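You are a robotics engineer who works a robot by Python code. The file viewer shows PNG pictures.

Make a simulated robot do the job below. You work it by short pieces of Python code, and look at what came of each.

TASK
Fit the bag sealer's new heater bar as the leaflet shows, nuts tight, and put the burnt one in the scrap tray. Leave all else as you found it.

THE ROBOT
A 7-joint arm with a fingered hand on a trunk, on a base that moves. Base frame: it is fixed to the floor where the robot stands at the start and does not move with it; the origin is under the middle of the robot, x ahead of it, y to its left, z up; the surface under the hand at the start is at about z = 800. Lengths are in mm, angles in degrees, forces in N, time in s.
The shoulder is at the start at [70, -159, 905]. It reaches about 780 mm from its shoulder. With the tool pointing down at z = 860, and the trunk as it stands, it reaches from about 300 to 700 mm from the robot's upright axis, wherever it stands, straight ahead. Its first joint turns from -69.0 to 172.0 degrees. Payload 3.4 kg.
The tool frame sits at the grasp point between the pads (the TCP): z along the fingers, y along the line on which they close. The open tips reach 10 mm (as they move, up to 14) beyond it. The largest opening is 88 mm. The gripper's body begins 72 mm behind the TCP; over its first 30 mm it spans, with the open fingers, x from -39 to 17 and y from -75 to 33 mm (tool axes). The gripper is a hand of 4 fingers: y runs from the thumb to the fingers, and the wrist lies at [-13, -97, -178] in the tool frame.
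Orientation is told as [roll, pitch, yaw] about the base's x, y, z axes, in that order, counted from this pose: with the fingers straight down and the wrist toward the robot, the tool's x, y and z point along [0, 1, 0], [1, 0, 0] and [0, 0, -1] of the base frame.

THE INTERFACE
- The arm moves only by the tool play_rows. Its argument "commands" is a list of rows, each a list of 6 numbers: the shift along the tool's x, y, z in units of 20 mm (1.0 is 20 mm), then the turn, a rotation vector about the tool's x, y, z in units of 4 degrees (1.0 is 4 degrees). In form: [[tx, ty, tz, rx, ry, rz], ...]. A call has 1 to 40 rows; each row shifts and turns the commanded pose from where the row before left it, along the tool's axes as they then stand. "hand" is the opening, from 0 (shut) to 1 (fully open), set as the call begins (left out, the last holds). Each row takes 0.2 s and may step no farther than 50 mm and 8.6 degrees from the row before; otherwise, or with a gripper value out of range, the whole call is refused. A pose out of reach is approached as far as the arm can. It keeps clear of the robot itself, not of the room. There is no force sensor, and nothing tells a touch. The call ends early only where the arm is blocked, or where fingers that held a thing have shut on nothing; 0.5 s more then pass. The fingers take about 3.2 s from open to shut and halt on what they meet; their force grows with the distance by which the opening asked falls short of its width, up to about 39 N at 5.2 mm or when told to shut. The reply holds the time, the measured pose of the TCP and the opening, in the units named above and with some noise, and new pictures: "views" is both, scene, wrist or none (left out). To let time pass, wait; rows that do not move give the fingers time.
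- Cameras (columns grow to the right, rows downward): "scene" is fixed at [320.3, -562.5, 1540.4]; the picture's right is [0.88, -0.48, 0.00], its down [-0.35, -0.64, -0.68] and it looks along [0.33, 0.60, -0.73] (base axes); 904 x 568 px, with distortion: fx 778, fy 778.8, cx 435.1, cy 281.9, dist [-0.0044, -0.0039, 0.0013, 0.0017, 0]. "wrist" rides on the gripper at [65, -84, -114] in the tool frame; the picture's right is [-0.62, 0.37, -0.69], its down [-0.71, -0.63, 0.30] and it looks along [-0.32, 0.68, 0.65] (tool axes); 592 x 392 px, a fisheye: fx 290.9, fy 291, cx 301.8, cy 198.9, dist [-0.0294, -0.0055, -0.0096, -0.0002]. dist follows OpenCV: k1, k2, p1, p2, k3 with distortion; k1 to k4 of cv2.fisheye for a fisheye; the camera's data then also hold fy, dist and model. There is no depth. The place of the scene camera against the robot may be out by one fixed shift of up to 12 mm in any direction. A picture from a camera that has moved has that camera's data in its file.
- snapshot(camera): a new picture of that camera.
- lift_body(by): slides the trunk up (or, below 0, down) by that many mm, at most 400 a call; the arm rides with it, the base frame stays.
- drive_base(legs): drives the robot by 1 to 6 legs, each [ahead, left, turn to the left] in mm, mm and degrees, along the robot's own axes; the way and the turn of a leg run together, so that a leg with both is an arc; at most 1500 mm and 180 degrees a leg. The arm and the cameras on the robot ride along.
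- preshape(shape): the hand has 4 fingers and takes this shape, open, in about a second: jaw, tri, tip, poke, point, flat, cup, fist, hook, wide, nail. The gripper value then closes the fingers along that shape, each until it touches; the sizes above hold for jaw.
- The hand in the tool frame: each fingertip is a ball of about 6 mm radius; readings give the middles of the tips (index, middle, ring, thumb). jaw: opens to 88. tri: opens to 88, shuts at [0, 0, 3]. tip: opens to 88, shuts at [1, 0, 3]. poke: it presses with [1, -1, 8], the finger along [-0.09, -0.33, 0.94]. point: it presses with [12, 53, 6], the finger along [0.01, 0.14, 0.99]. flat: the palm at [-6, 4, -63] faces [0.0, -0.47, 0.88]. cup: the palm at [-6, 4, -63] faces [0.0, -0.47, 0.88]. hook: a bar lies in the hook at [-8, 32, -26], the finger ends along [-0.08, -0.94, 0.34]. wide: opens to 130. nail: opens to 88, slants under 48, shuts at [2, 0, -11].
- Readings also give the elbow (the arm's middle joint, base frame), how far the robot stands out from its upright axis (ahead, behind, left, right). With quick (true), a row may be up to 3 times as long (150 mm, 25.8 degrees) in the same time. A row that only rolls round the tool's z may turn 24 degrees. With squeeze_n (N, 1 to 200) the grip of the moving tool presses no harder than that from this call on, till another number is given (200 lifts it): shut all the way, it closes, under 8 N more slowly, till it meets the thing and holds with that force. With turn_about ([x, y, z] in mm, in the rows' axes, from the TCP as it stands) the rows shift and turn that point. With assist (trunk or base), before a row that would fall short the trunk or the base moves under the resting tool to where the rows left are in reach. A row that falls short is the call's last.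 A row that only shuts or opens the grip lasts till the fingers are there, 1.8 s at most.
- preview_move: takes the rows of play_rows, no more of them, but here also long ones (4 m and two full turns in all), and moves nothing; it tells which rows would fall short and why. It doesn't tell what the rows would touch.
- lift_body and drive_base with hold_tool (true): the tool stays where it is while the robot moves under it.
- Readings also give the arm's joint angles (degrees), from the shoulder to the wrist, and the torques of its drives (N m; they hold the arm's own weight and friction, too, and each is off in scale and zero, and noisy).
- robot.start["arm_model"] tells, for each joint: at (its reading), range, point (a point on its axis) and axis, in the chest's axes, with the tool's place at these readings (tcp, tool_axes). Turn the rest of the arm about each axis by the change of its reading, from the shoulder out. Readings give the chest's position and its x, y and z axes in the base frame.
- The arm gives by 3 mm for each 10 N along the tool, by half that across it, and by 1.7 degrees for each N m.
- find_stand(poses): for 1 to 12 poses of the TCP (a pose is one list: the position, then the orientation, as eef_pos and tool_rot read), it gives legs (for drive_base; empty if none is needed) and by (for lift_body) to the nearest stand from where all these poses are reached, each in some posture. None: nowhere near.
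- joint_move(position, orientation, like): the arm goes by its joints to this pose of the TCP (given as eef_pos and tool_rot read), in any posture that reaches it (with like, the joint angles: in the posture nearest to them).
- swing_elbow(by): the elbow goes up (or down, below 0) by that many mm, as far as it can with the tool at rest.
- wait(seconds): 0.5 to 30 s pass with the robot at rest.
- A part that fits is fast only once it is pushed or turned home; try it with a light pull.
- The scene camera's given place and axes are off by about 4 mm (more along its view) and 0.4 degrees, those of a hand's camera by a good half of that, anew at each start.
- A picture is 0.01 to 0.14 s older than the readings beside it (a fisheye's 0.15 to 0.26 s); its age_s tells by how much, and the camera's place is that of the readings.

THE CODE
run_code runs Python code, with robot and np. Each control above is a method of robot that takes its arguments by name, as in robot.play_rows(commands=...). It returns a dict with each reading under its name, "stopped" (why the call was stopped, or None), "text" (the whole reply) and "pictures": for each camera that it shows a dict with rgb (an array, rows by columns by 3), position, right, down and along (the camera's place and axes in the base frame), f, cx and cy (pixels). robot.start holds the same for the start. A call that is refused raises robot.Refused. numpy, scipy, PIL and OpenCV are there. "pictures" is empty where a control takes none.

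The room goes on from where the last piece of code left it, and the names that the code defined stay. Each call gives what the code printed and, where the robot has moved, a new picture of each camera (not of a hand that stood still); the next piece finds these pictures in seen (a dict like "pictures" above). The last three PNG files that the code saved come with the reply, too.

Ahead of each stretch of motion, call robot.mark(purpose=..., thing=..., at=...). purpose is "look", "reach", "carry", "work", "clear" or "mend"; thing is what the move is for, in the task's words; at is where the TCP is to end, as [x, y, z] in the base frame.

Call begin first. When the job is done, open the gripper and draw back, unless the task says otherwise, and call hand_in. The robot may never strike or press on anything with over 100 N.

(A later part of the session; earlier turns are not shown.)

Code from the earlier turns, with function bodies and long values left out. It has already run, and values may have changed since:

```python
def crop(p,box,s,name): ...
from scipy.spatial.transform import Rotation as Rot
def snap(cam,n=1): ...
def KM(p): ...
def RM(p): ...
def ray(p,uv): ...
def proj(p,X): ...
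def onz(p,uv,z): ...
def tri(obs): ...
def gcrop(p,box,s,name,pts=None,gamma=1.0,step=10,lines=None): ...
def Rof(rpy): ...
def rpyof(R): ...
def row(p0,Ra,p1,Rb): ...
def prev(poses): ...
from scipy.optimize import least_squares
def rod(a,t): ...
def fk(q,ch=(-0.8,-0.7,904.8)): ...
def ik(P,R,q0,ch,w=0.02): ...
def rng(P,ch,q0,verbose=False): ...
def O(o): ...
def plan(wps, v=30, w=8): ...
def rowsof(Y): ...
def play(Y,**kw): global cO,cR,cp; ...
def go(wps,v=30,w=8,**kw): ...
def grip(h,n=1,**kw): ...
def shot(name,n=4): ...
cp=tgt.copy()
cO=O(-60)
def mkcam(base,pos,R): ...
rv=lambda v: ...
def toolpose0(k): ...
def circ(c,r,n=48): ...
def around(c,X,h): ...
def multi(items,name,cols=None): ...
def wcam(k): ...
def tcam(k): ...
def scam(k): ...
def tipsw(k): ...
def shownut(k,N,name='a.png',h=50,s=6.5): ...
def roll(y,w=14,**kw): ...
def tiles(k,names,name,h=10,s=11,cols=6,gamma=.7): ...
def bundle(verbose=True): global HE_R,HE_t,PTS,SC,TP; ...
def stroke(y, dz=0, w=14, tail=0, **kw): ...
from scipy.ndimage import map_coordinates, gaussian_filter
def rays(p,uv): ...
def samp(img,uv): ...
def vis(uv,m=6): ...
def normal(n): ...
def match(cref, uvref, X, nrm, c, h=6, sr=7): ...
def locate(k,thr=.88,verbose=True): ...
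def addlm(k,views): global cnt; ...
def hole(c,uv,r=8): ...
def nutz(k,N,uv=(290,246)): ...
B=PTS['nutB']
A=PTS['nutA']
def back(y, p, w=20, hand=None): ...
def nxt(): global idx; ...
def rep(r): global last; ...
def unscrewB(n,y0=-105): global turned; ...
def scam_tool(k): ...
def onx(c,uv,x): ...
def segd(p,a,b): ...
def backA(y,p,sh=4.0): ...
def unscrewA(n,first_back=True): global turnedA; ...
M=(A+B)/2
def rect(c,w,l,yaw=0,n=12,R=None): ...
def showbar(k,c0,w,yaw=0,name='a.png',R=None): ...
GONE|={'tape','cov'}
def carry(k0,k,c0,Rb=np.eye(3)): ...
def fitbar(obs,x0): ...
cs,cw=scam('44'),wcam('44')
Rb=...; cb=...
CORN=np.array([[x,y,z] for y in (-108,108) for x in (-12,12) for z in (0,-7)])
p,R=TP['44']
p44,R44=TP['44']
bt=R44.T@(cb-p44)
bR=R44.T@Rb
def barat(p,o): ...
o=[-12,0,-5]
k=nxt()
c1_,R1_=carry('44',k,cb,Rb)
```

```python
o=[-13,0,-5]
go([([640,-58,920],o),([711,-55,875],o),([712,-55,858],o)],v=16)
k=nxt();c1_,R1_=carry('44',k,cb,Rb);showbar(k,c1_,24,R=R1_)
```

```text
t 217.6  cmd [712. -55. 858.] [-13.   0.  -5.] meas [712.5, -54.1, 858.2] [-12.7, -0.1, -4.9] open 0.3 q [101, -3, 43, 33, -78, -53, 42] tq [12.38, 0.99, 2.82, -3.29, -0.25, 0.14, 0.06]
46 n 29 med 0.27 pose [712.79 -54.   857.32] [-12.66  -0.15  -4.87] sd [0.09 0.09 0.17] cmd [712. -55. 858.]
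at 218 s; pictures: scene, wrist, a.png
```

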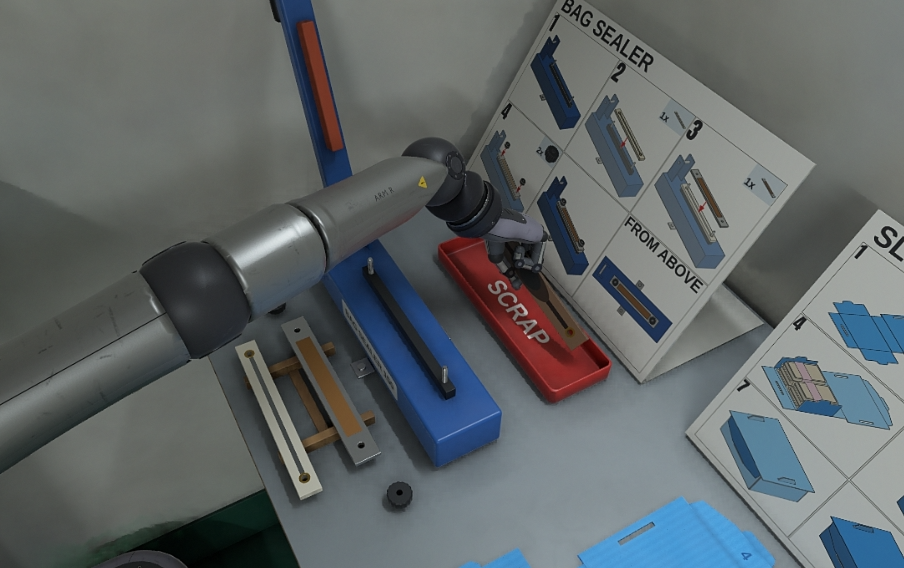

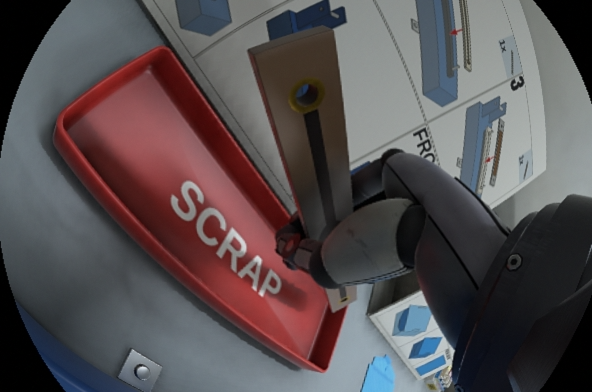

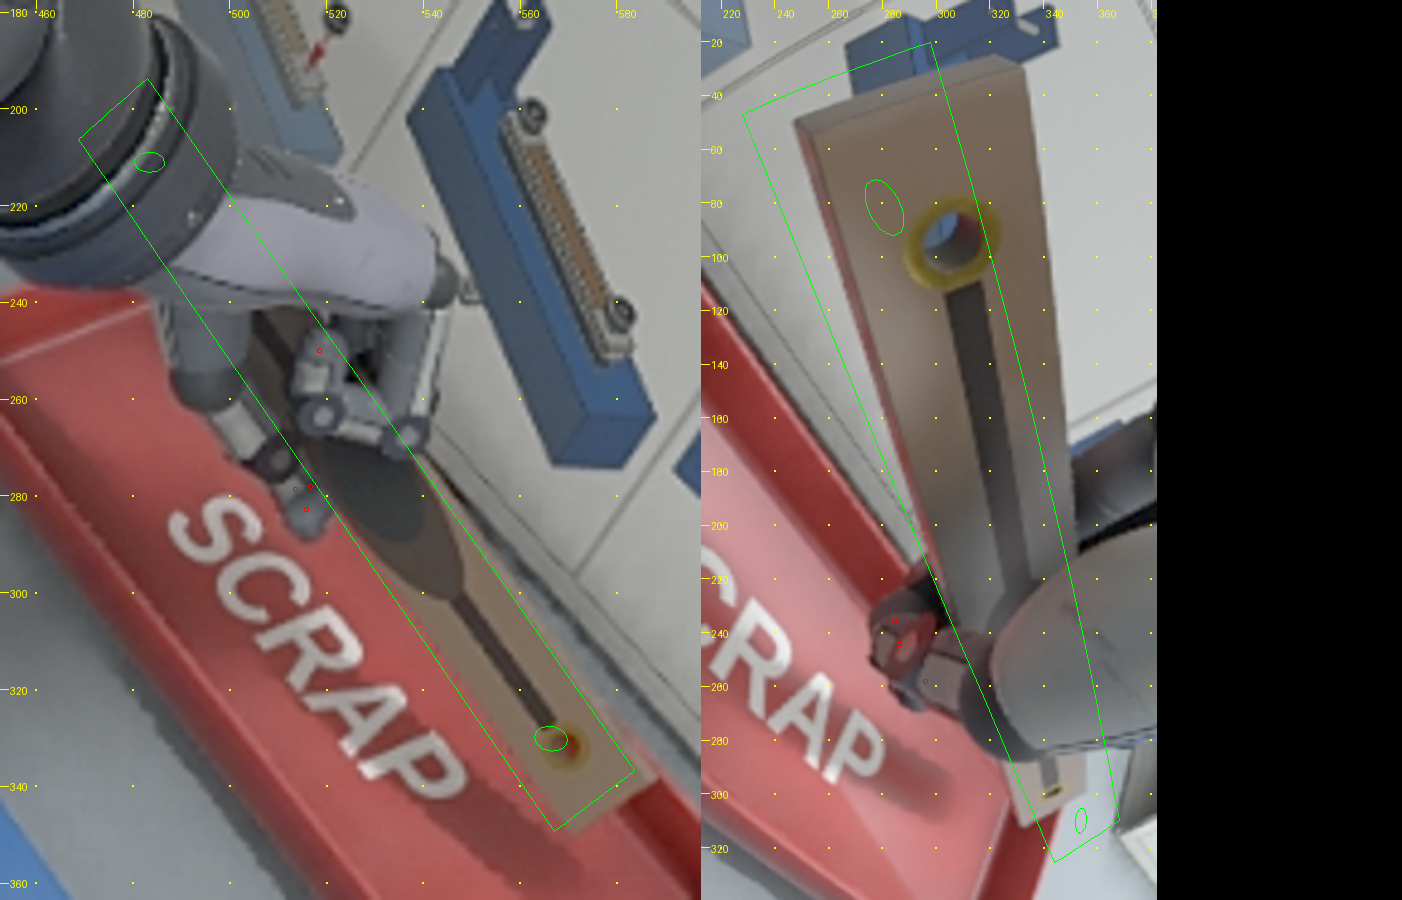

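```python
cs,cw=scam(k),wcam(k)
cb2,Rb2=fitbar([(cs,(0,-90,0),(569.2,331.8)),(cs,(-12,-108,0),(570.3,350)),(cs,(12,-108,0),(586,340.5)),
 (cw,(0,-90,0),(343.4,299)),(cw,(12,-108,0),(356.3,298.5)),(cw,(-12,-108,0),(333,312.5)),(cw,(0,90,0),(306,94.7)),(cw,(-12,108,0),(252,55.5)),(cw,(12,108,0),(333,30))],np.r_[c1_,Rot.from_matrix(R1_).as_rotvec(degrees=True)])
print(cb2,Rot.from_matrix(Rb2).as_euler('ZXY',degrees=True));print(cb2+CORN@Rb2.T)
for uv in [(163,50),(62,124),(322,368)]: print(onz(cw,uv,821))
```

```text
res 1.57
[719.3  -63.87 879.22] [  7.8   22.04 -49.01]
[[ 724.62 -160.75  830.3 ]
 [ 729.62 -158.33  826.05]
 [ 741.14 -165.35  847.1 ]
 [ 746.14 -162.93  842.84]
 [ 697.46   37.61  911.35]
 [ 702.46   40.04  907.1 ]
 [ 713.98   33.01  928.15]
 [ 718.98   35.44  923.89]]
[757.41  69.74 821.  ]
[679.86  68.32 821.  ]
[ 680.15 -190.48  821.  ]
at 218 s; pictures: none, as the robot has not moved
```

```python
o=[-12,0,-8]
t_=prev([([711,-55,840],o),([712,-54,813.5],o)])['text'];print(t_);assert t_.startswith('every')
go([([711,-55,840],o),([712,-54,813.5],o)],v=6)
k=nxt();print(tipsw(k))
multi([(scam(k),(440,200,620,400),5,dict(gamma=.6,step=20))],'a.png')
```

```text
every row is in reach
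fingertips at the last pose, as now bent (base frame): [[718.0, -53.0, 811.0], [709.0, -62.0, 815.0], [708.0, -63.0, 873.0], [713.0, -53.0, 814.0]]
t 220.0  cmd [712.  -54.  813.5] [-12.   0.  -8.] meas [710.3, -53.6, 815.9] [-12.4, -0.1, -8.4] open 0.3 q [94, -6, 40, 26, -78, -52, 44] tq [10.73, 0.38, 2.44, -2.43, 0.07, 0.14, 0.12]
47 n 22 med 0.14 pose [711.42 -53.32 813.77] [-12.42  -0.19  -8.27] sd [0.19 0.13 0.22] cmd [712.  -54.  813.5]
[[718.41 -49.16 809.59]
 [707.96 -59.76 815.07]
 [706.94 -61.27 872.77]
 [711.91 -50.67 814.82]]
at 220 s; pictures: scene, wrist, a.png
```

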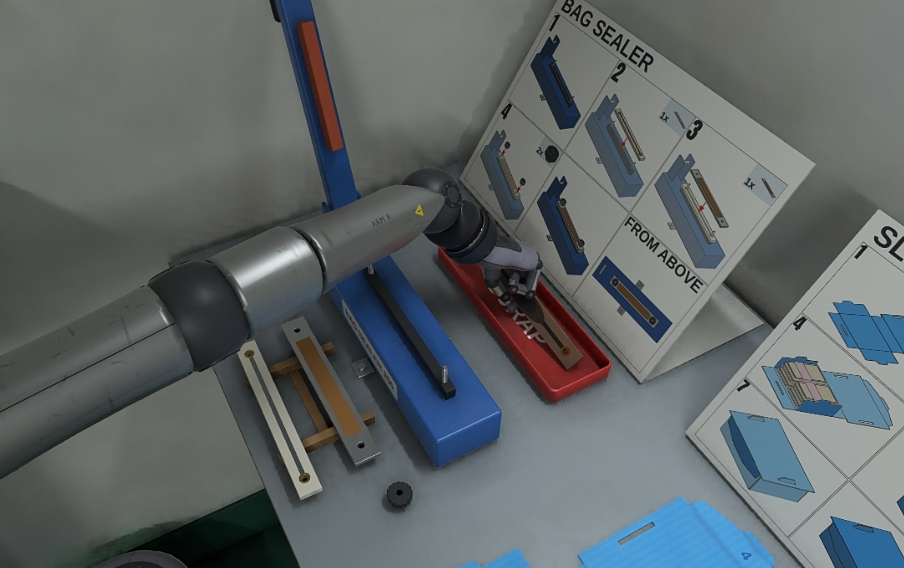

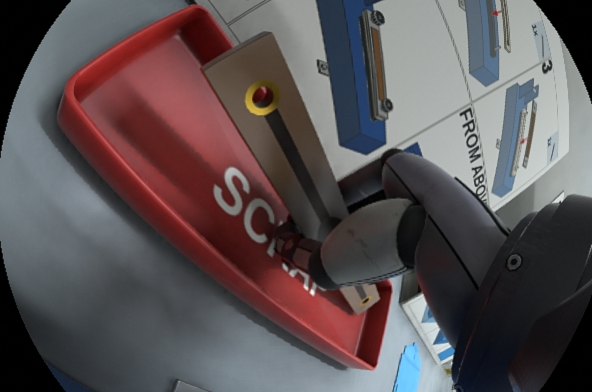

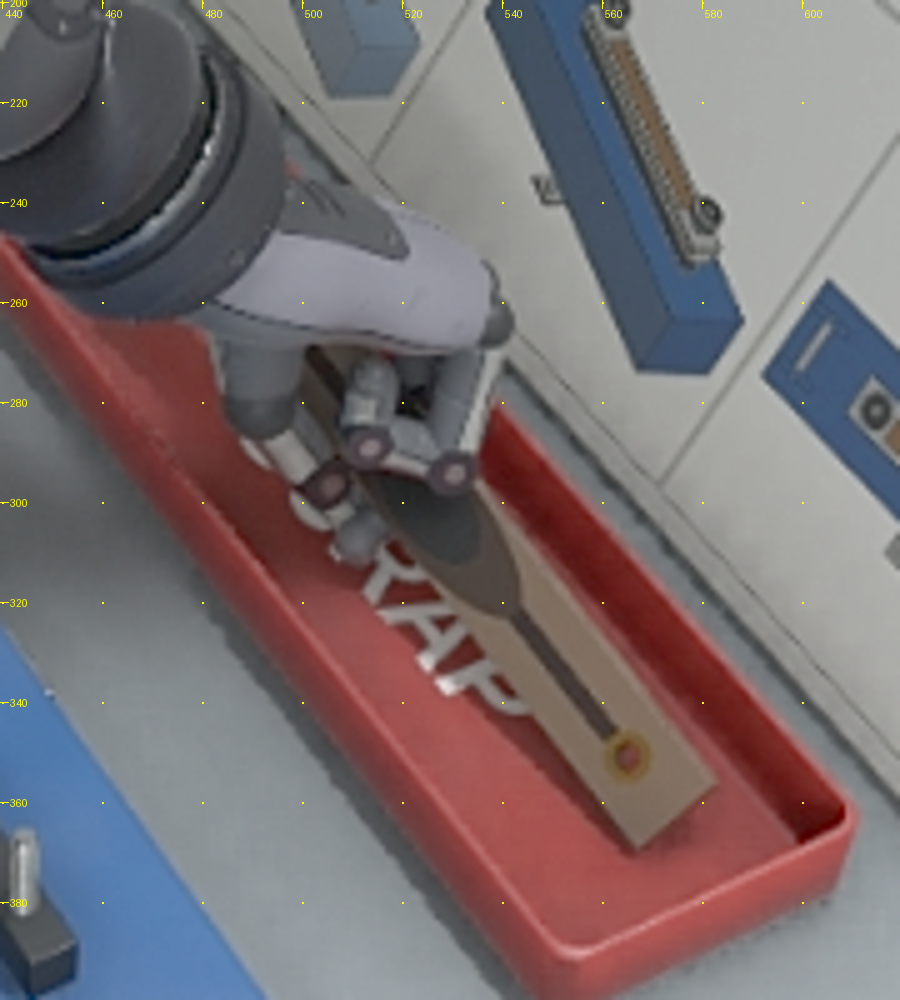

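```python
robot.mark(purpose='clear',thing='burnt heater bar',at=[712,-54,870])
grip(0.39,n=2)
k=nxt();print(tipsw(k))
multi([(scam(k),(440,200,620,400),5,dict(gamma=.6,step=20))],'a.png')
```

```text
t 222.0  cmd [712.  -54.  813.5] [-12.   0.  -8.] meas [712.9, -53.5, 815.6] [-12.2, 0.0, -8.3] open 35.3 q [94, -6, 41, 25, -78, -52, 44] tq [10.73, -0.17, 1.83, -2.0, 0.0, -0.02, 0.04]
48 n 18 med 0.16 pose [712.35 -53.32 814.  ] [-12.08  -0.22  -8.3 ] sd [0.46 0.16 0.31] cmd [712.  -54.  813.5]
[[739.12 -50.75 809.66]
 [733.2  -65.57 813.07]
 [704.18 -62.99 863.63]
 [689.59 -50.07 811.68]]
at 222 s; pictures: scene, wrist, a.png
```

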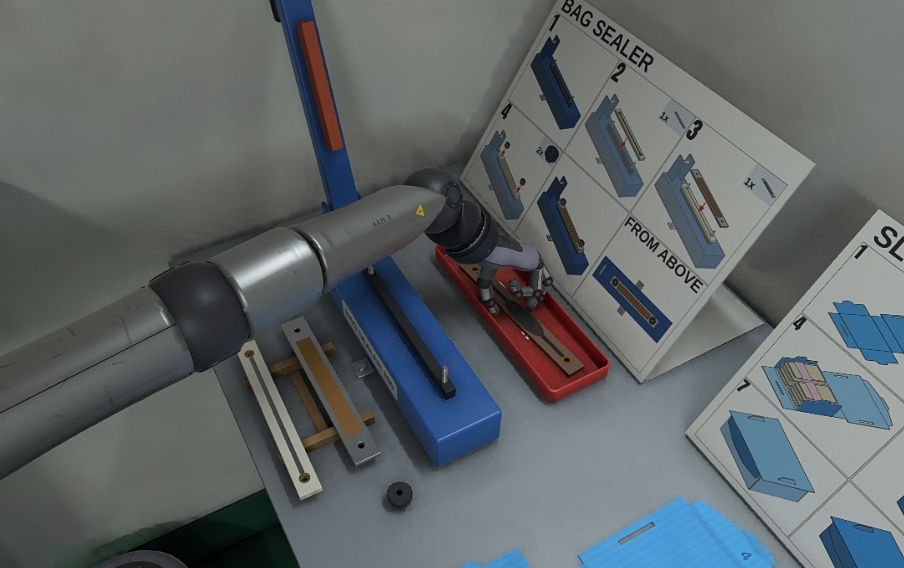

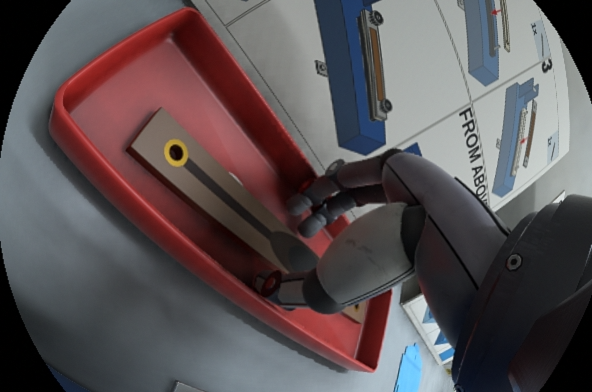

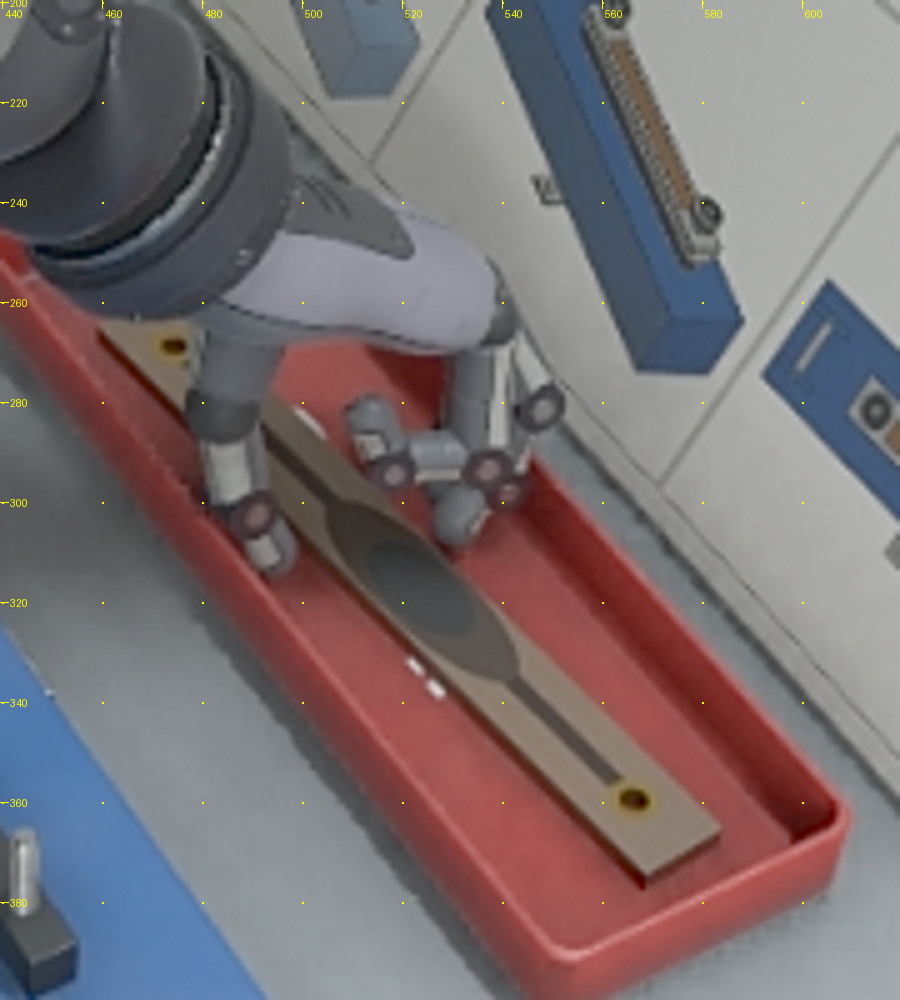

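```python
GONE|={'_t'}
NB=(PTS['eyeA']+PTS['eyeB'])/2;nyaw=-np.degrees(np.arctan2(*(PTS['eyeA']-PTS['eyeB'])[:2]));print(NB,nyaw)
wps=[([713,-54,850],[-10,0,-7]),([650,-58,920],[-4,0,-3]),([510,-64,922],nyaw),([402,-68.5,862],nyaw),([397.6,-69,842],nyaw)]
t_=prev(wps+[([397.6,-69,819],nyaw)])['text'];print(t_);assert t_.startswith('every')
robot.mark(purpose='reach',thing='new heater bar',at=[397.6,-68.3,819])
Y=plan(wps+[([397.6,-69,819.5],nyaw)],v=30)
play(Y)
k=nxt();print(tipsw(k));showbar(k,NB,24,nyaw)
```

```text
[397.54 -68.3  819.07] -1.3525338461920648
every row is in reach
fingertips at the last pose, as now bent (base frame): [[424.0, -62.0, 817.0], [419.0, -77.0, 817.0], [391.0, -89.0, 867.0], [375.0, -67.0, 818.0]]
t 225.7  cmd [397.6 -69.  819.5] [ 0.   0.  -1.4] meas [397.0, -67.4, 821.2] [-0.1, 0.0, -1.7] open 34.6 q [134, 27, 34, 140, -131, -55, 125] tq [6.49, -1.73, 4.93, -1.38, -0.31, -0.23, 0.09]
49 n 24 med 0.11 pose [396.02 -66.32 822.18] [-0.18  0.04 -1.8 ] sd [0.16 0.17 0.17] cmd [397.6 -69.  819.5]
[[417.84 -59.51 819.74]
 [419.72 -73.07 819.48]
 [389.62 -86.58 868.35]
 [372.13 -65.58 818.5 ]]
at 226 s; pictures: scene, wrist, a.png
```

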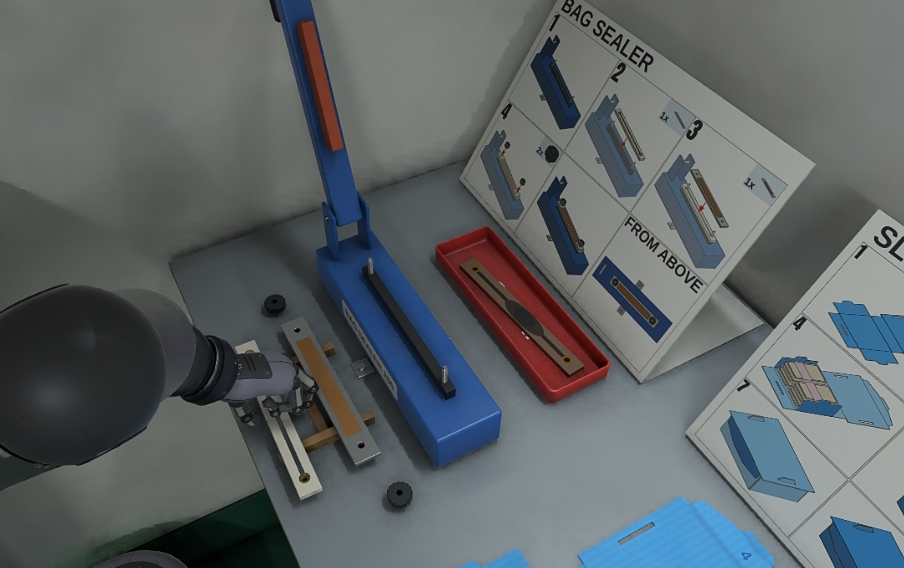

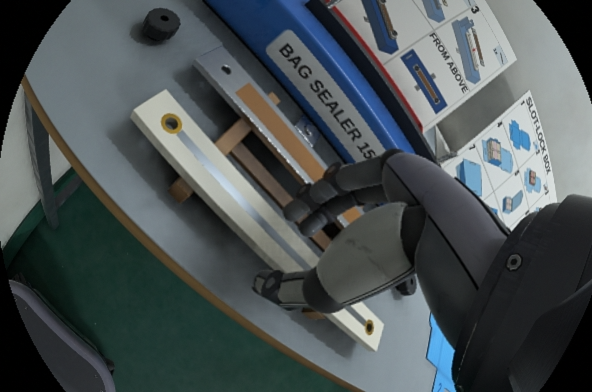

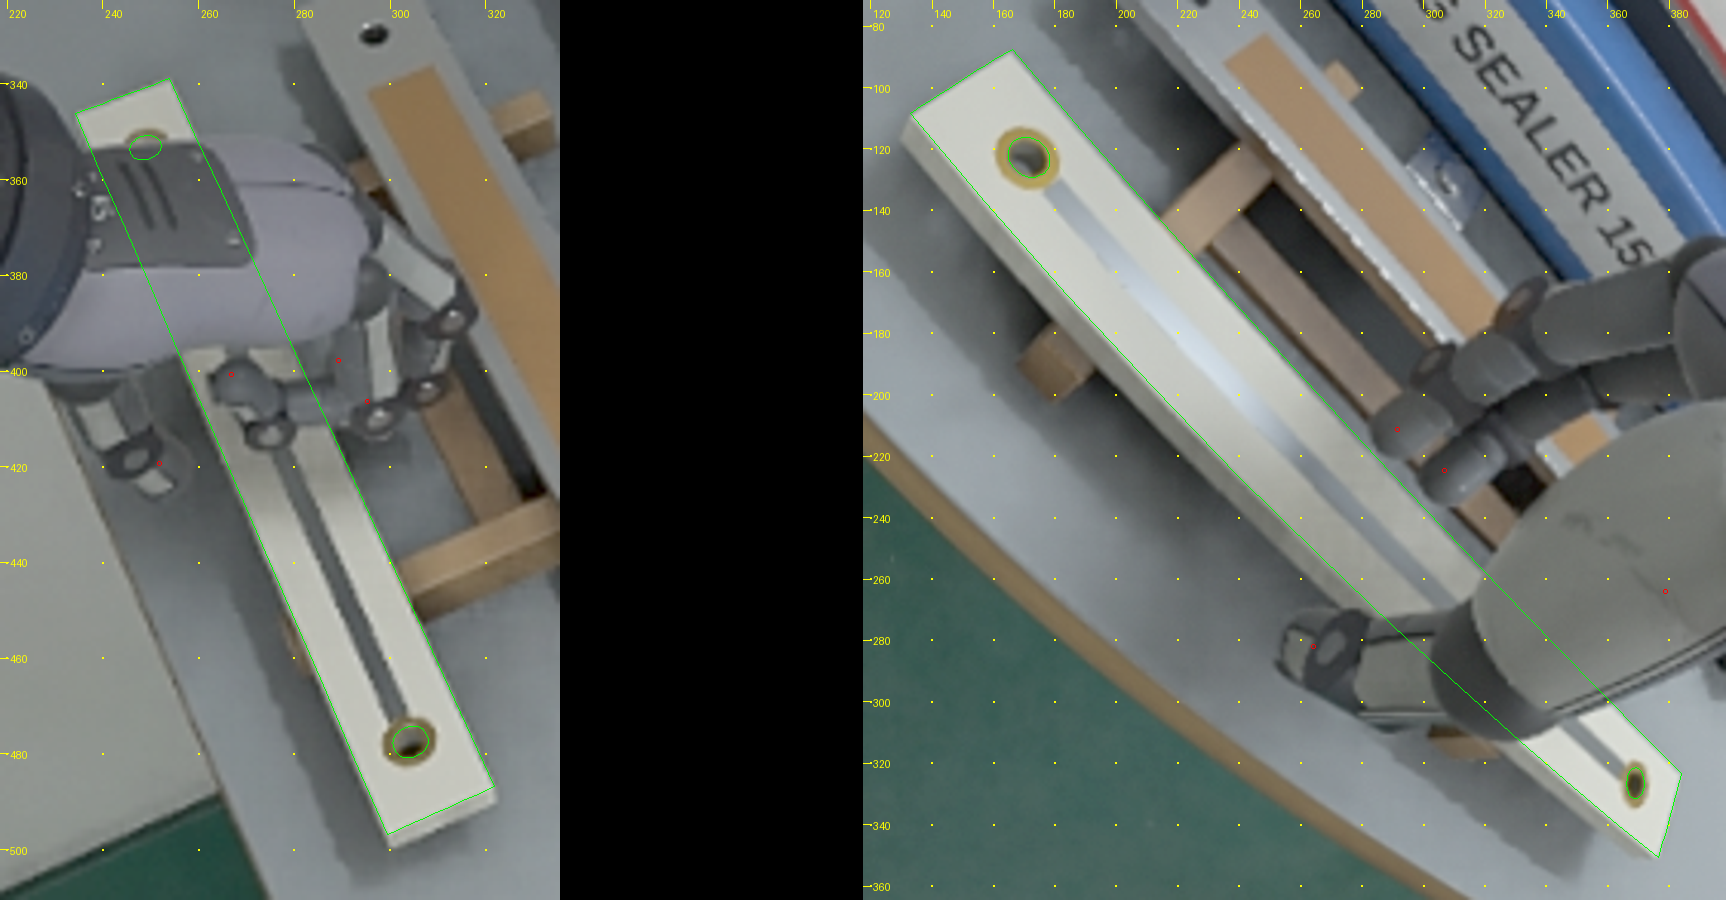

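```python
go([([398.8,-70.3,817.7],nyaw+.2)])
k=nxt();print(tipsw(k))
```

```text
t 226.3  cmd [398.8 -70.3 817.7] [ 0.   0.  -1.2] meas [397.9, -69.4, 818.7] [-0.1, 0.0, -1.2] open 34.6 q [134, 28, 33, 140, -132, -54, 124] tq [6.29, -1.24, 4.65, -1.52, -0.34, -0.26, 0.1]
50 n 24 med 0.11 pose [397.11 -68.1  818.08] [-0.17  0.02 -1.35] sd [0.16 0.16 0.16] cmd [398.8 -70.3 817.7]
[[418.88 -61.12 815.65]
 [420.86 -74.67 815.38]
 [390.85 -88.43 864.24]
 [373.22 -67.55 814.39]]
at 226 s; pictures: scene, wrist
```

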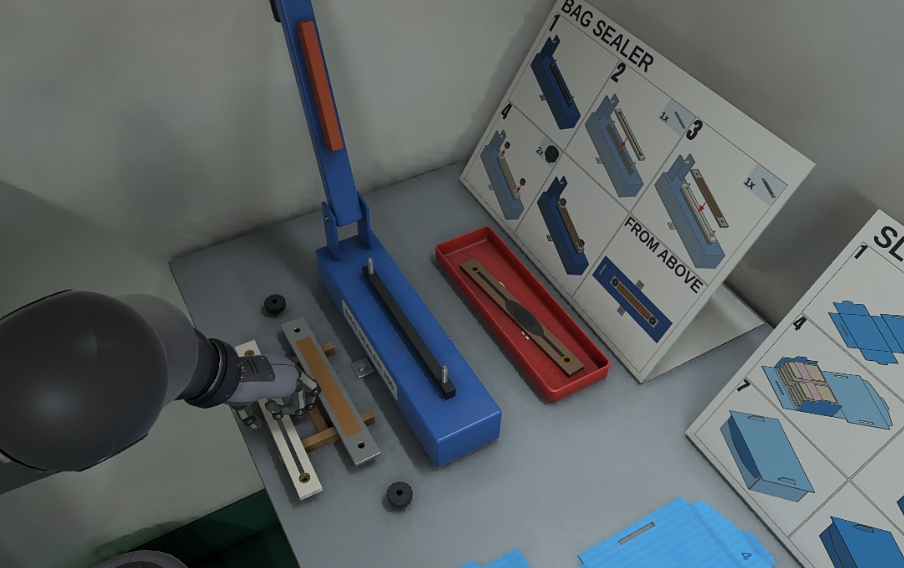

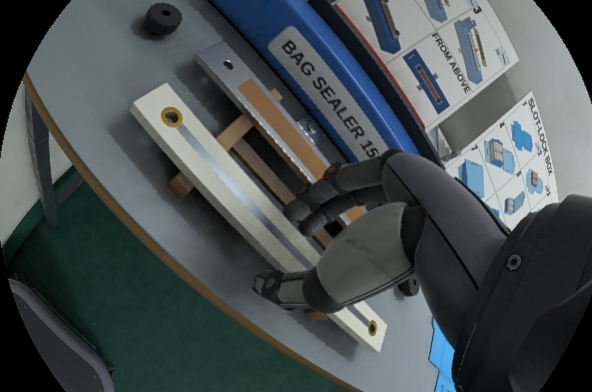

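```python
GONE|={'eye','barc'}
play(np.array([np.r_[cp+[0.3,0,0.7],cO]]*4),hand=0,squeeze_n=13)
k=nxt();kn1=k;print(tipsw(k));showbar(k,NB,24,nyaw)
```

```text
t 228.1  cmd [399.1 -70.3 818.4] [ 0.   0.  -1.2] meas [398.2, -68.8, 819.6] [-0.1, 0.0, -1.2] open 19.6 q [134, 28, 33, 140, -132, -54, 124] tq [6.51, -1.46, 4.74, -0.89, -0.23, -0.19, 0.04]
51 n 19 med 0.1 pose [397.69 -68.3  819.58] [-0.07  0.06 -1.37] sd [0.8  1.04 1.02] cmd [399.1 -70.3 818.4]
[[413.36 -61.17 816.45]
 [413.11 -75.87 816.57]
 [391.75 -89.3  871.81]
 [381.89 -68.12 817.69]]
at 228 s; pictures: scene, wrist, a.png
```

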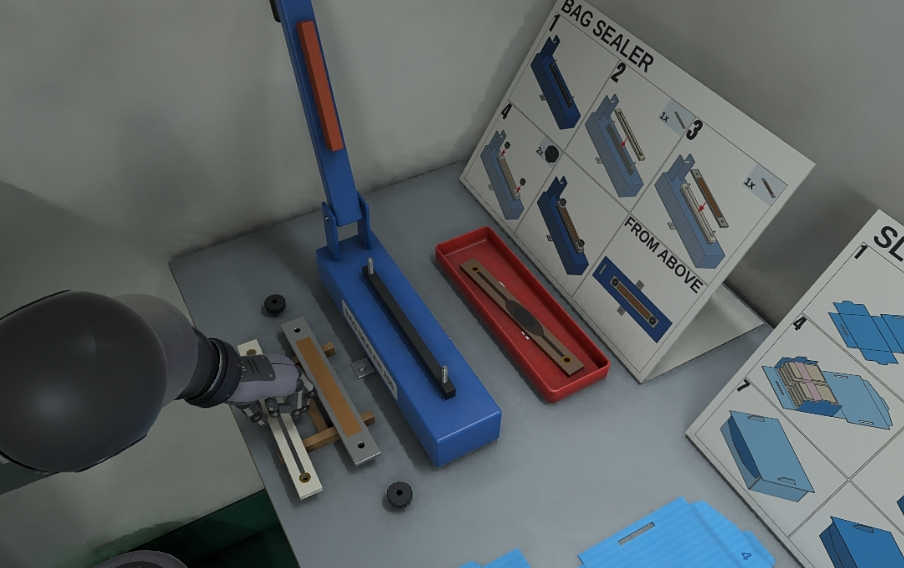

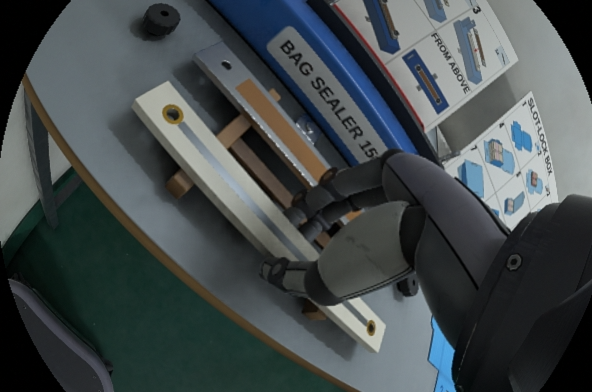

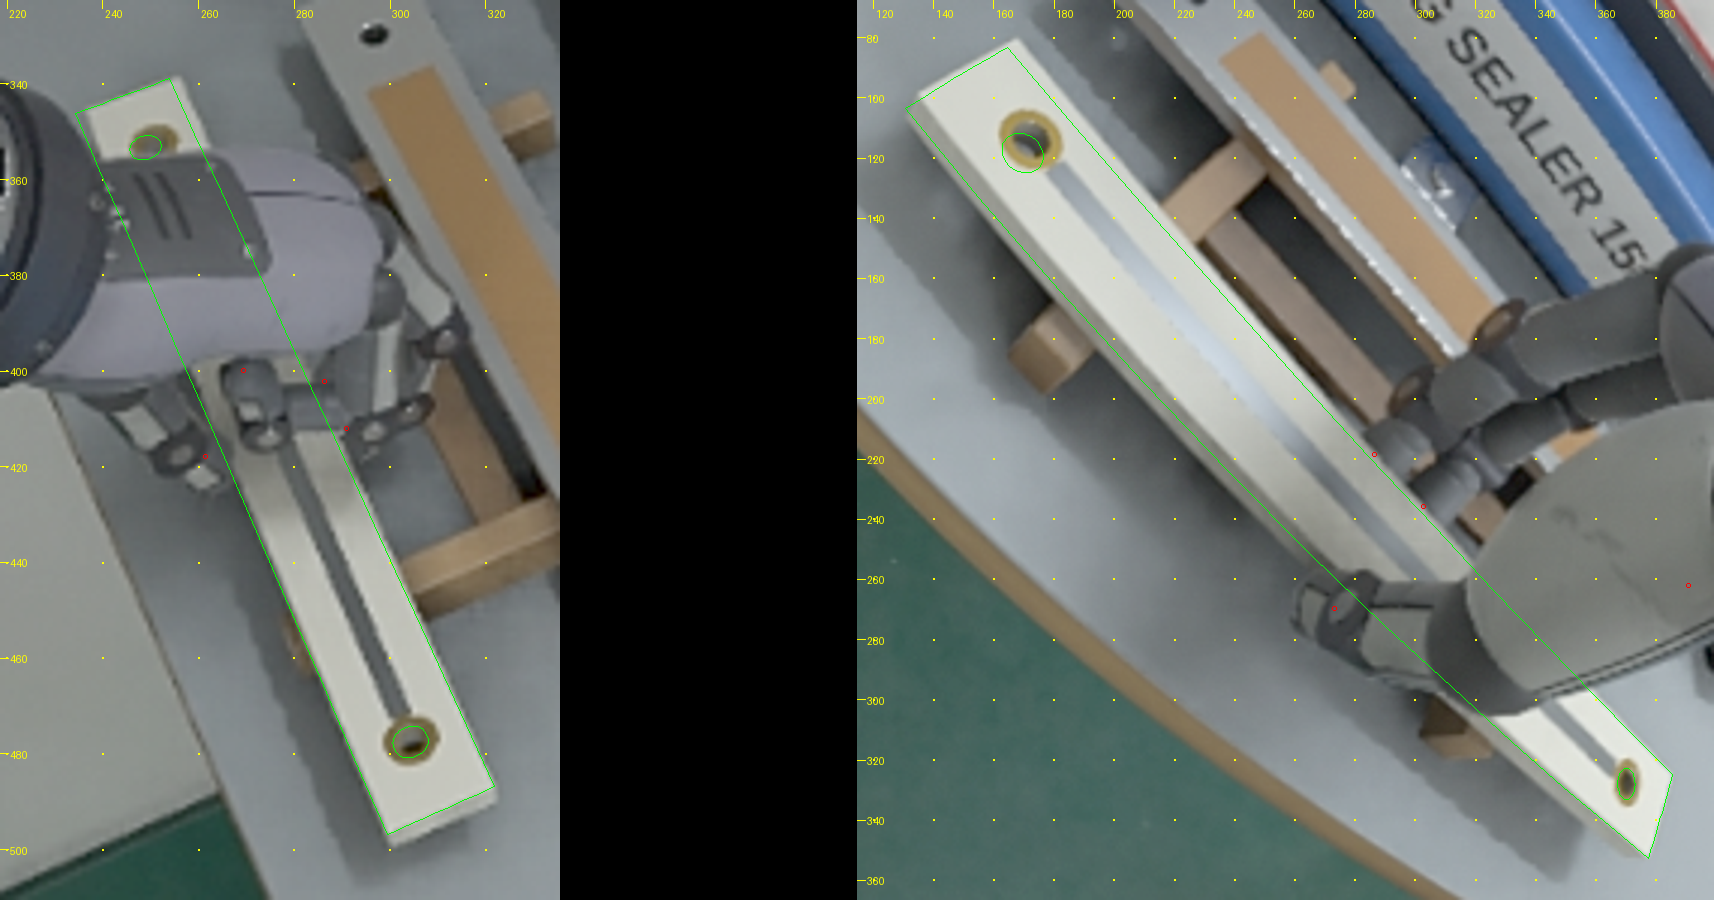

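```python
robot.mark(purpose='carry',thing='new heater bar',at=[562.8,-60.6,874])
go([([399.1,-70.3,835],-1.2)],v=6)
k=nxt();print(last['fingertips']);assert last['opening']>15
go([([420,-68,880],-0.8),([500,-63,916],0.2),([563.5,-61,914],0.6),([563.5,-61,907],0.6)],v=22)
k=nxt()
cc,Rc=carry(kn1,k,NB+[1.1,0,0],rv([0,0,nyaw-.6]));print(cc,Rot.from_matrix(Rc).as_rotvec(degrees=True))
showbar(k,cc,24,R=Rc)
```

```text
t 229.4  cmd [399.1 -70.3 835. ] [ 0.   0.  -1.2] meas [398.7, -69.5, 837.2] [-0.1, 0.0, -1.2] open 19.5 q [138, 29, 34, 140, -128, -53, 121] tq [6.95, -1.66, 5.39, -1.48, -0.25, -0.17, 0.02]
52 n 20 med 0.09 pose [397.77 -68.72 836.14] [-0.08  0.09 -1.42] sd [0.78 1.04 1.07] cmd [399.1 -70.3 835. ]
[[7.5, 15.5, 3.1], [-7.2, 15.6, 3.0], [-20.8, -4.2, -55.0], [-0.2, -15.8, 1.9]]
t 232.2  cmd [563.5 -61.  907. ] [0.  0.  0.6] meas [562.5, -61.1, 906.4] [-0.1, -0.1, 0.2] open 19.5 q [135, 22, 37, 102, -93, -40, 77] tq [8.92, -1.09, 5.59, -2.68, -0.32, 0.13, 0.08]
53 n 23 med 0.07 pose [562.51 -61.   906.39] [-0.19 -0.12  0.25] sd [0.19 0.15 0.52] cmd [563.5 -61.  907. ]
[563.46 -60.98 905.88] [-0.11 -0.18 -0.33]
at 232 s; pictures: scene, wrist, a.png
```

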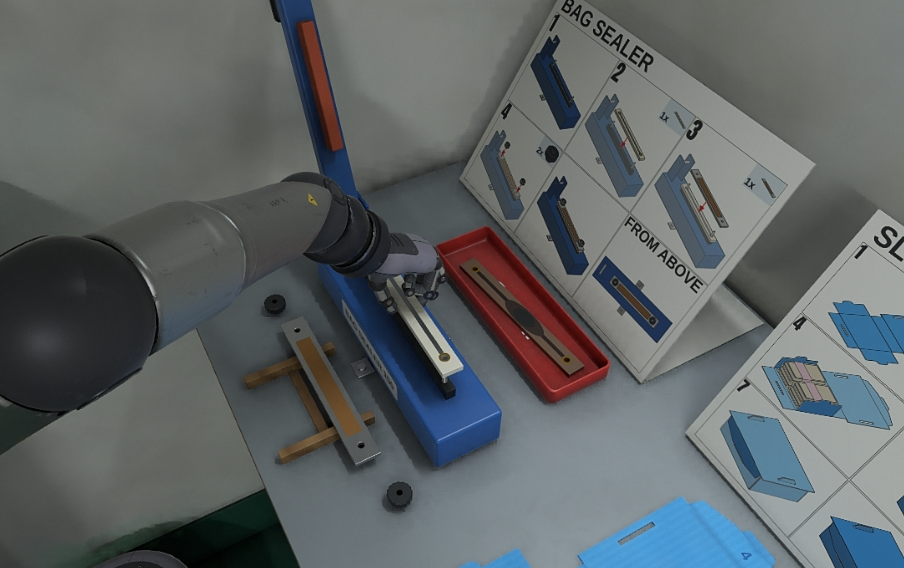

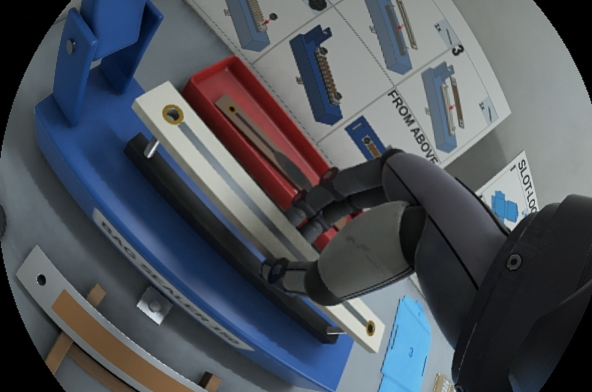

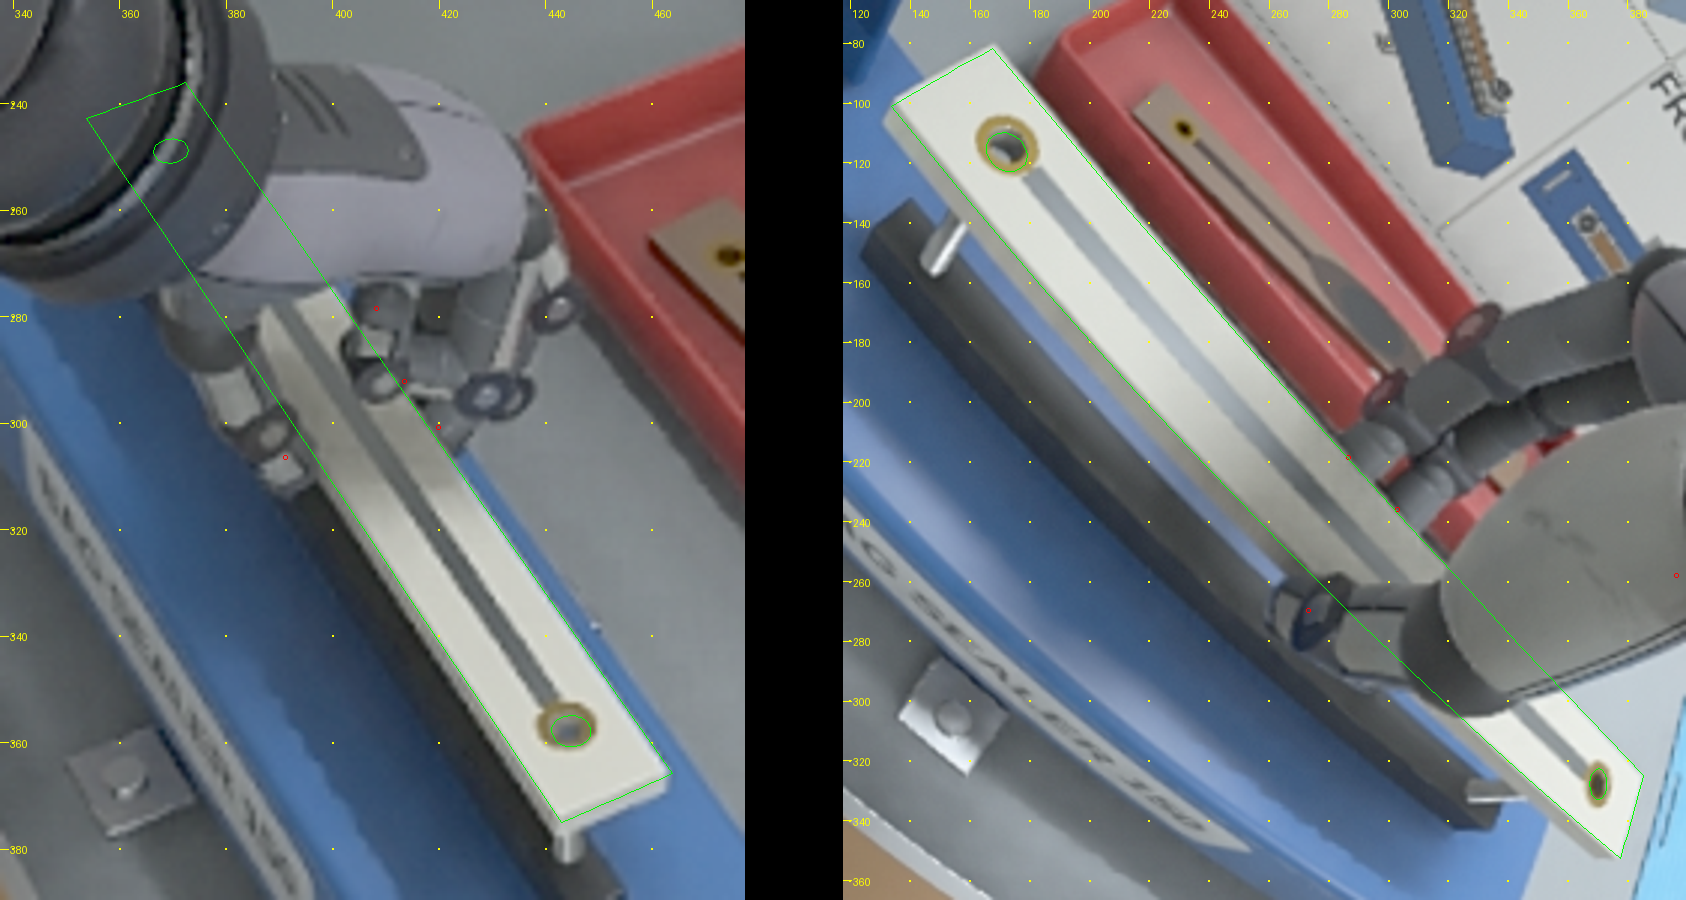

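```python
def seg(a,b,n):
    a,b=np.array(a,float),np.array(b,float);t=np.linspace(0,1,n)[:,None];return a+(b-a)*t,np.tile((b-a)/np.linalg.norm(b-a),(n,1))
def ring(c,r,n=20):
    t=np.linspace(0,2*np.pi,n,endpoint=False);return np.array(c)+np.c_[r*np.cos(t),r*np.sin(t),0*t],np.c_[-np.sin(t),np.cos(t),0*t]
def edges(c,P,T,sr=2.0):
    U=proj(c,P);t=proj(c,P+T*.2)-U;t/=np.linalg.norm(t,axis=1)[:,None];N=np.c_[-t[:,1],t[:,0]]
    s=np.arange(-sr-1,sr+1.01,.25);img=gaussian_filter(c['rgb'].astype(np.float32),(.5,.5,0))
    V=samp(img,(U[:,None]+N[:,None]*s[None,:,None]).reshape(-1,2)).reshape(len(U),len(s),3)
    G=np.linalg.norm(V[:,4:]-V[:,:-4],axis=2);sg=s[2:-2];j=G.argmax(1);g=G.max(1)
    Wt=np.clip(G-.6*g[:,None],0,None)*(np.abs(sg[None]-sg[j][:,None])<1.3);off=(Wt*sg).sum(1)/(Wt.sum(1)+1e-9)
    ok=(g>7)&(j>1)&(j<len(sg)-2)
    if c['model']=='fisheye': ok&=np.array([vis(u,0) or (u[1]>315 and 345<u[0]<400) for u in U])
    return U+N*off[:,None],N,ok
def cat(L): return np.vstack([a for a,b in L]),np.vstack([b for a,b in L])
def model(kind,cam):
    if kind=='bar':
        L=[ring((0,-90,0),5.75)]
        if cam=='w': L+=[ring((0,90,0),5.75),seg((12,25,0),(12,105,0),14),seg((-10,108,0),(10,108,0),6),seg((-12,15,-7),(-12,105,-7),14),seg((-10,-108,0),(10,-108,0),6),seg((-12,-105,-7),(-12,-65,-7),8),seg((-12,15,0),(-12,105,0),8),seg((-12,-105,0),(-12,-65,0),6)]
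        else: L+=[seg((12,-105,0),(12,-30,0),14),seg((-12,-105,0),(-12,-25,0),14),seg((-10,-108,-7),(10,-108,-7),6)]
    else:
        L=[]
        if cam=='w': L+=[seg((15,25,0),(15,105,0),10),seg((-12,108,0),(12,108,0),6),seg((-12,-108,0),(12,-108,0),8),seg((9,20,.1),(9,72,.1),10),seg((-9,15,.1),(-9,72,.1),10),seg((-7,74,.1),(7,74,.1),6),seg((-7,-74,.1),(0,-74,.1),5),seg((-9,-72,.1),(-9,-62,.1),5)]
        else: L+=[seg((15,-105,0),(15,-30,0),12),seg((9,-72,.1),(9,-25,.1),10),seg((-9,-72,.1),(-9,-20,.1),10),seg((-7,-74,.1),(7,-74,.1),8),seg((-15,-105,0),(-15,-30,0),12)]
    return cat(L)
def fitedge(k,kind,c0,R):
    c0=np.array(c0,float)
    for it in range(4):
        D=[]
        for c,nm in ((wcam(k),'w'),(scam(k),'s')):
            P,T=model(kind,nm);E,N,ok=edges(c,c0+P@R.T,T@R.T,2.5 if it<2 else 1.3);D.append((c,P[ok],E[ok],N[ok]))
        f=lambda x:np.r_[np.concatenate([((proj(c,c0+x[:3]+P@(rv(x[3:])@R).T)-E)*N).sum(1) for c,P,E,N in D])/.3,x[:3]/3,x[3:]/2]
        s=least_squares(f,np.zeros(6),loss='soft_l1');c0=c0+s.x[:3];R=rv(s.x[3:])@R
    th=7 if kind=='bar' else 6
    print(k,kind,'c',c0,'rot',Rot.from_matrix(R).as_rotvec(degrees=True),'med',(np.median(np.abs(s.fun))*.3).round(2),'n',[len(d[1]) for d in D],'\n   holes(bottom)',c0+R@[0,90,-th],c0+R@[0,-90,-th])
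    return c0,R
fitedge('49','bar',NB,rv([0,0,nyaw]));fitedge('42','bar',[M[0],M[1],873.3],np.eye(3));fitedge('36','cover',[M[0],M[1],879.1],np.eye(3));fitedge('37','cover',[M[0],M[1],879.1],np.eye(3))
shot('53',8);locate('53');cn,Rn=fitedge('53','bar',cc,Rc)
its=[]
for c in (scam('49'),wcam('44'),wcam('45'),wcam('53')):
    for X in (A,B):
        its.append((c,around(c,[X[0],X[1],880],20),8,dict(gamma=.7,lines=[proj(c,circ([X[0],X[1],z],2.75)) for z in (866.3,891)])))
multi(its,'a.png',4)
```

```text
49 bar c [397.56 -68.15 818.55] rot [-0.32  0.04 -1.54] med 0.14 n [98, 54] 
   holes(bottom) [399.97  21.78 811.05] [ 395.13 -158.16  812.05]
42 bar c [563.53 -60.77 872.69] rot [-0.95 -0.62 -0.57] med 0.14 n [76, 40] 
   holes(bottom) [564.51  29.09 864.2 ] [ 562.71 -150.87  867.18]
36 cover c [562.99 -60.75 878.86] rot [-0.31  0.29 -0.29] med 0.2 n [58, 52] 
   holes(bottom) [563.41  29.22 872.37] [ 562.5  -150.78  873.34]
37 cover c [563.21 -60.87 878.21] rot [-0.48 -0.16 -0.3 ] med 0.16 n [58, 52] 
   holes(bottom) [563.71  29.08 871.45] [ 562.74 -150.91  872.96]
53 n 23 med 0.06 pose [562.52 -60.99 906.4 ] [-0.19 -0.11  0.25] sd [0.19 0.15 0.52] cmd [563.5 -61.  907. ]
53 bar c [563.91 -59.88 905.99] rot [-0.44 -0.32 -0.91] med 0.12 n [100, 51] 
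   holes(bottom) [565.37  30.05 898.29] [ 562.51 -149.93  899.68]
at 232 s; pictures: a.png
```

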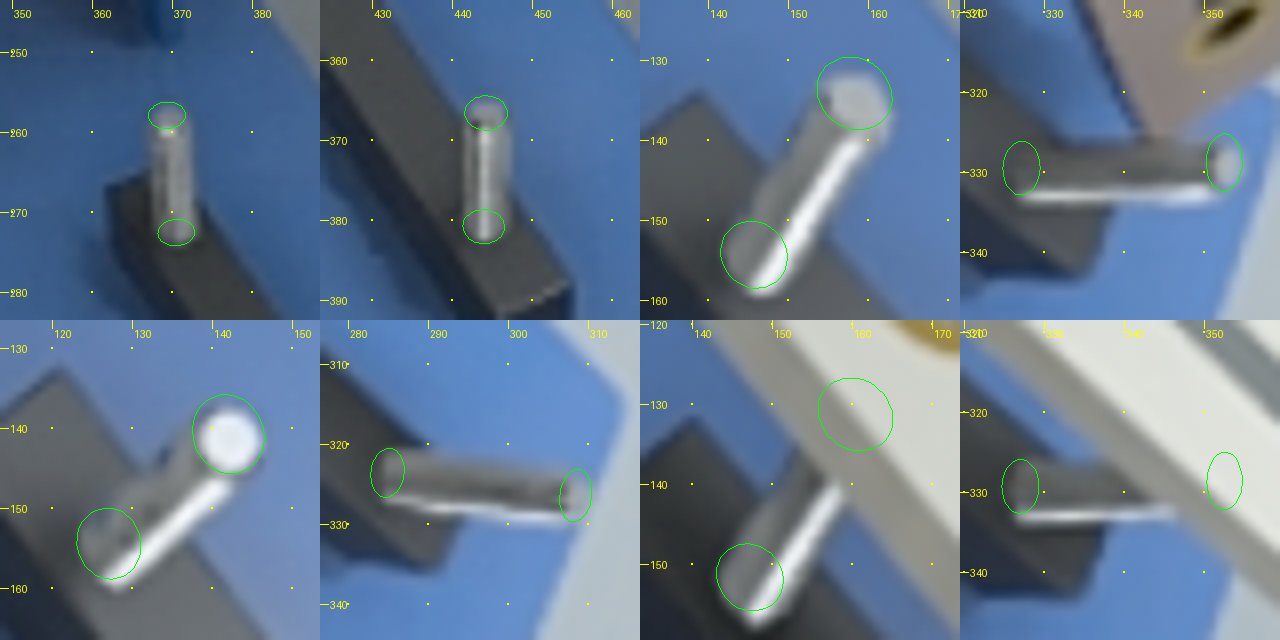

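```python
SA=np.array([562.85,29.15,891]);SB=np.array([562.7,-150.8,891])
go([(cp+[-1.1,-0.8,-5.0],cO[2]+.67)],v=2.5)
k0=k;k=nxt();cn,Rn=fitedge(k,'bar',*carry('53',k,cn,Rn))
```

```text
t 233.6  cmd [562.4 -61.8 902. ] [0.  0.  1.3] meas [562.6, -62.2, 902.7] [-0.1, 0.0, 1.4] open 19.3 q [134, 22, 36, 102, -93, -38, 77] tq [8.61, -1.09, 6.14, -3.06, -0.2, 0.05, 0.03]
54 n 25 med 0.07 pose [561.44 -61.96 901.56] [-0.1  -0.07  1.29] sd [0.17 0.16 0.41] cmd [562.4 -61.8 902. ]
54 bar c [562.61 -61.34 901.09] rot [-0.03 -0.56  2.08] med 0.16 n [100, 50] 
   holes(bottom) [559.42  28.6  894.03] [ 565.94 -151.28  894.15]
at 234 s; pictures: scene, wrist
```

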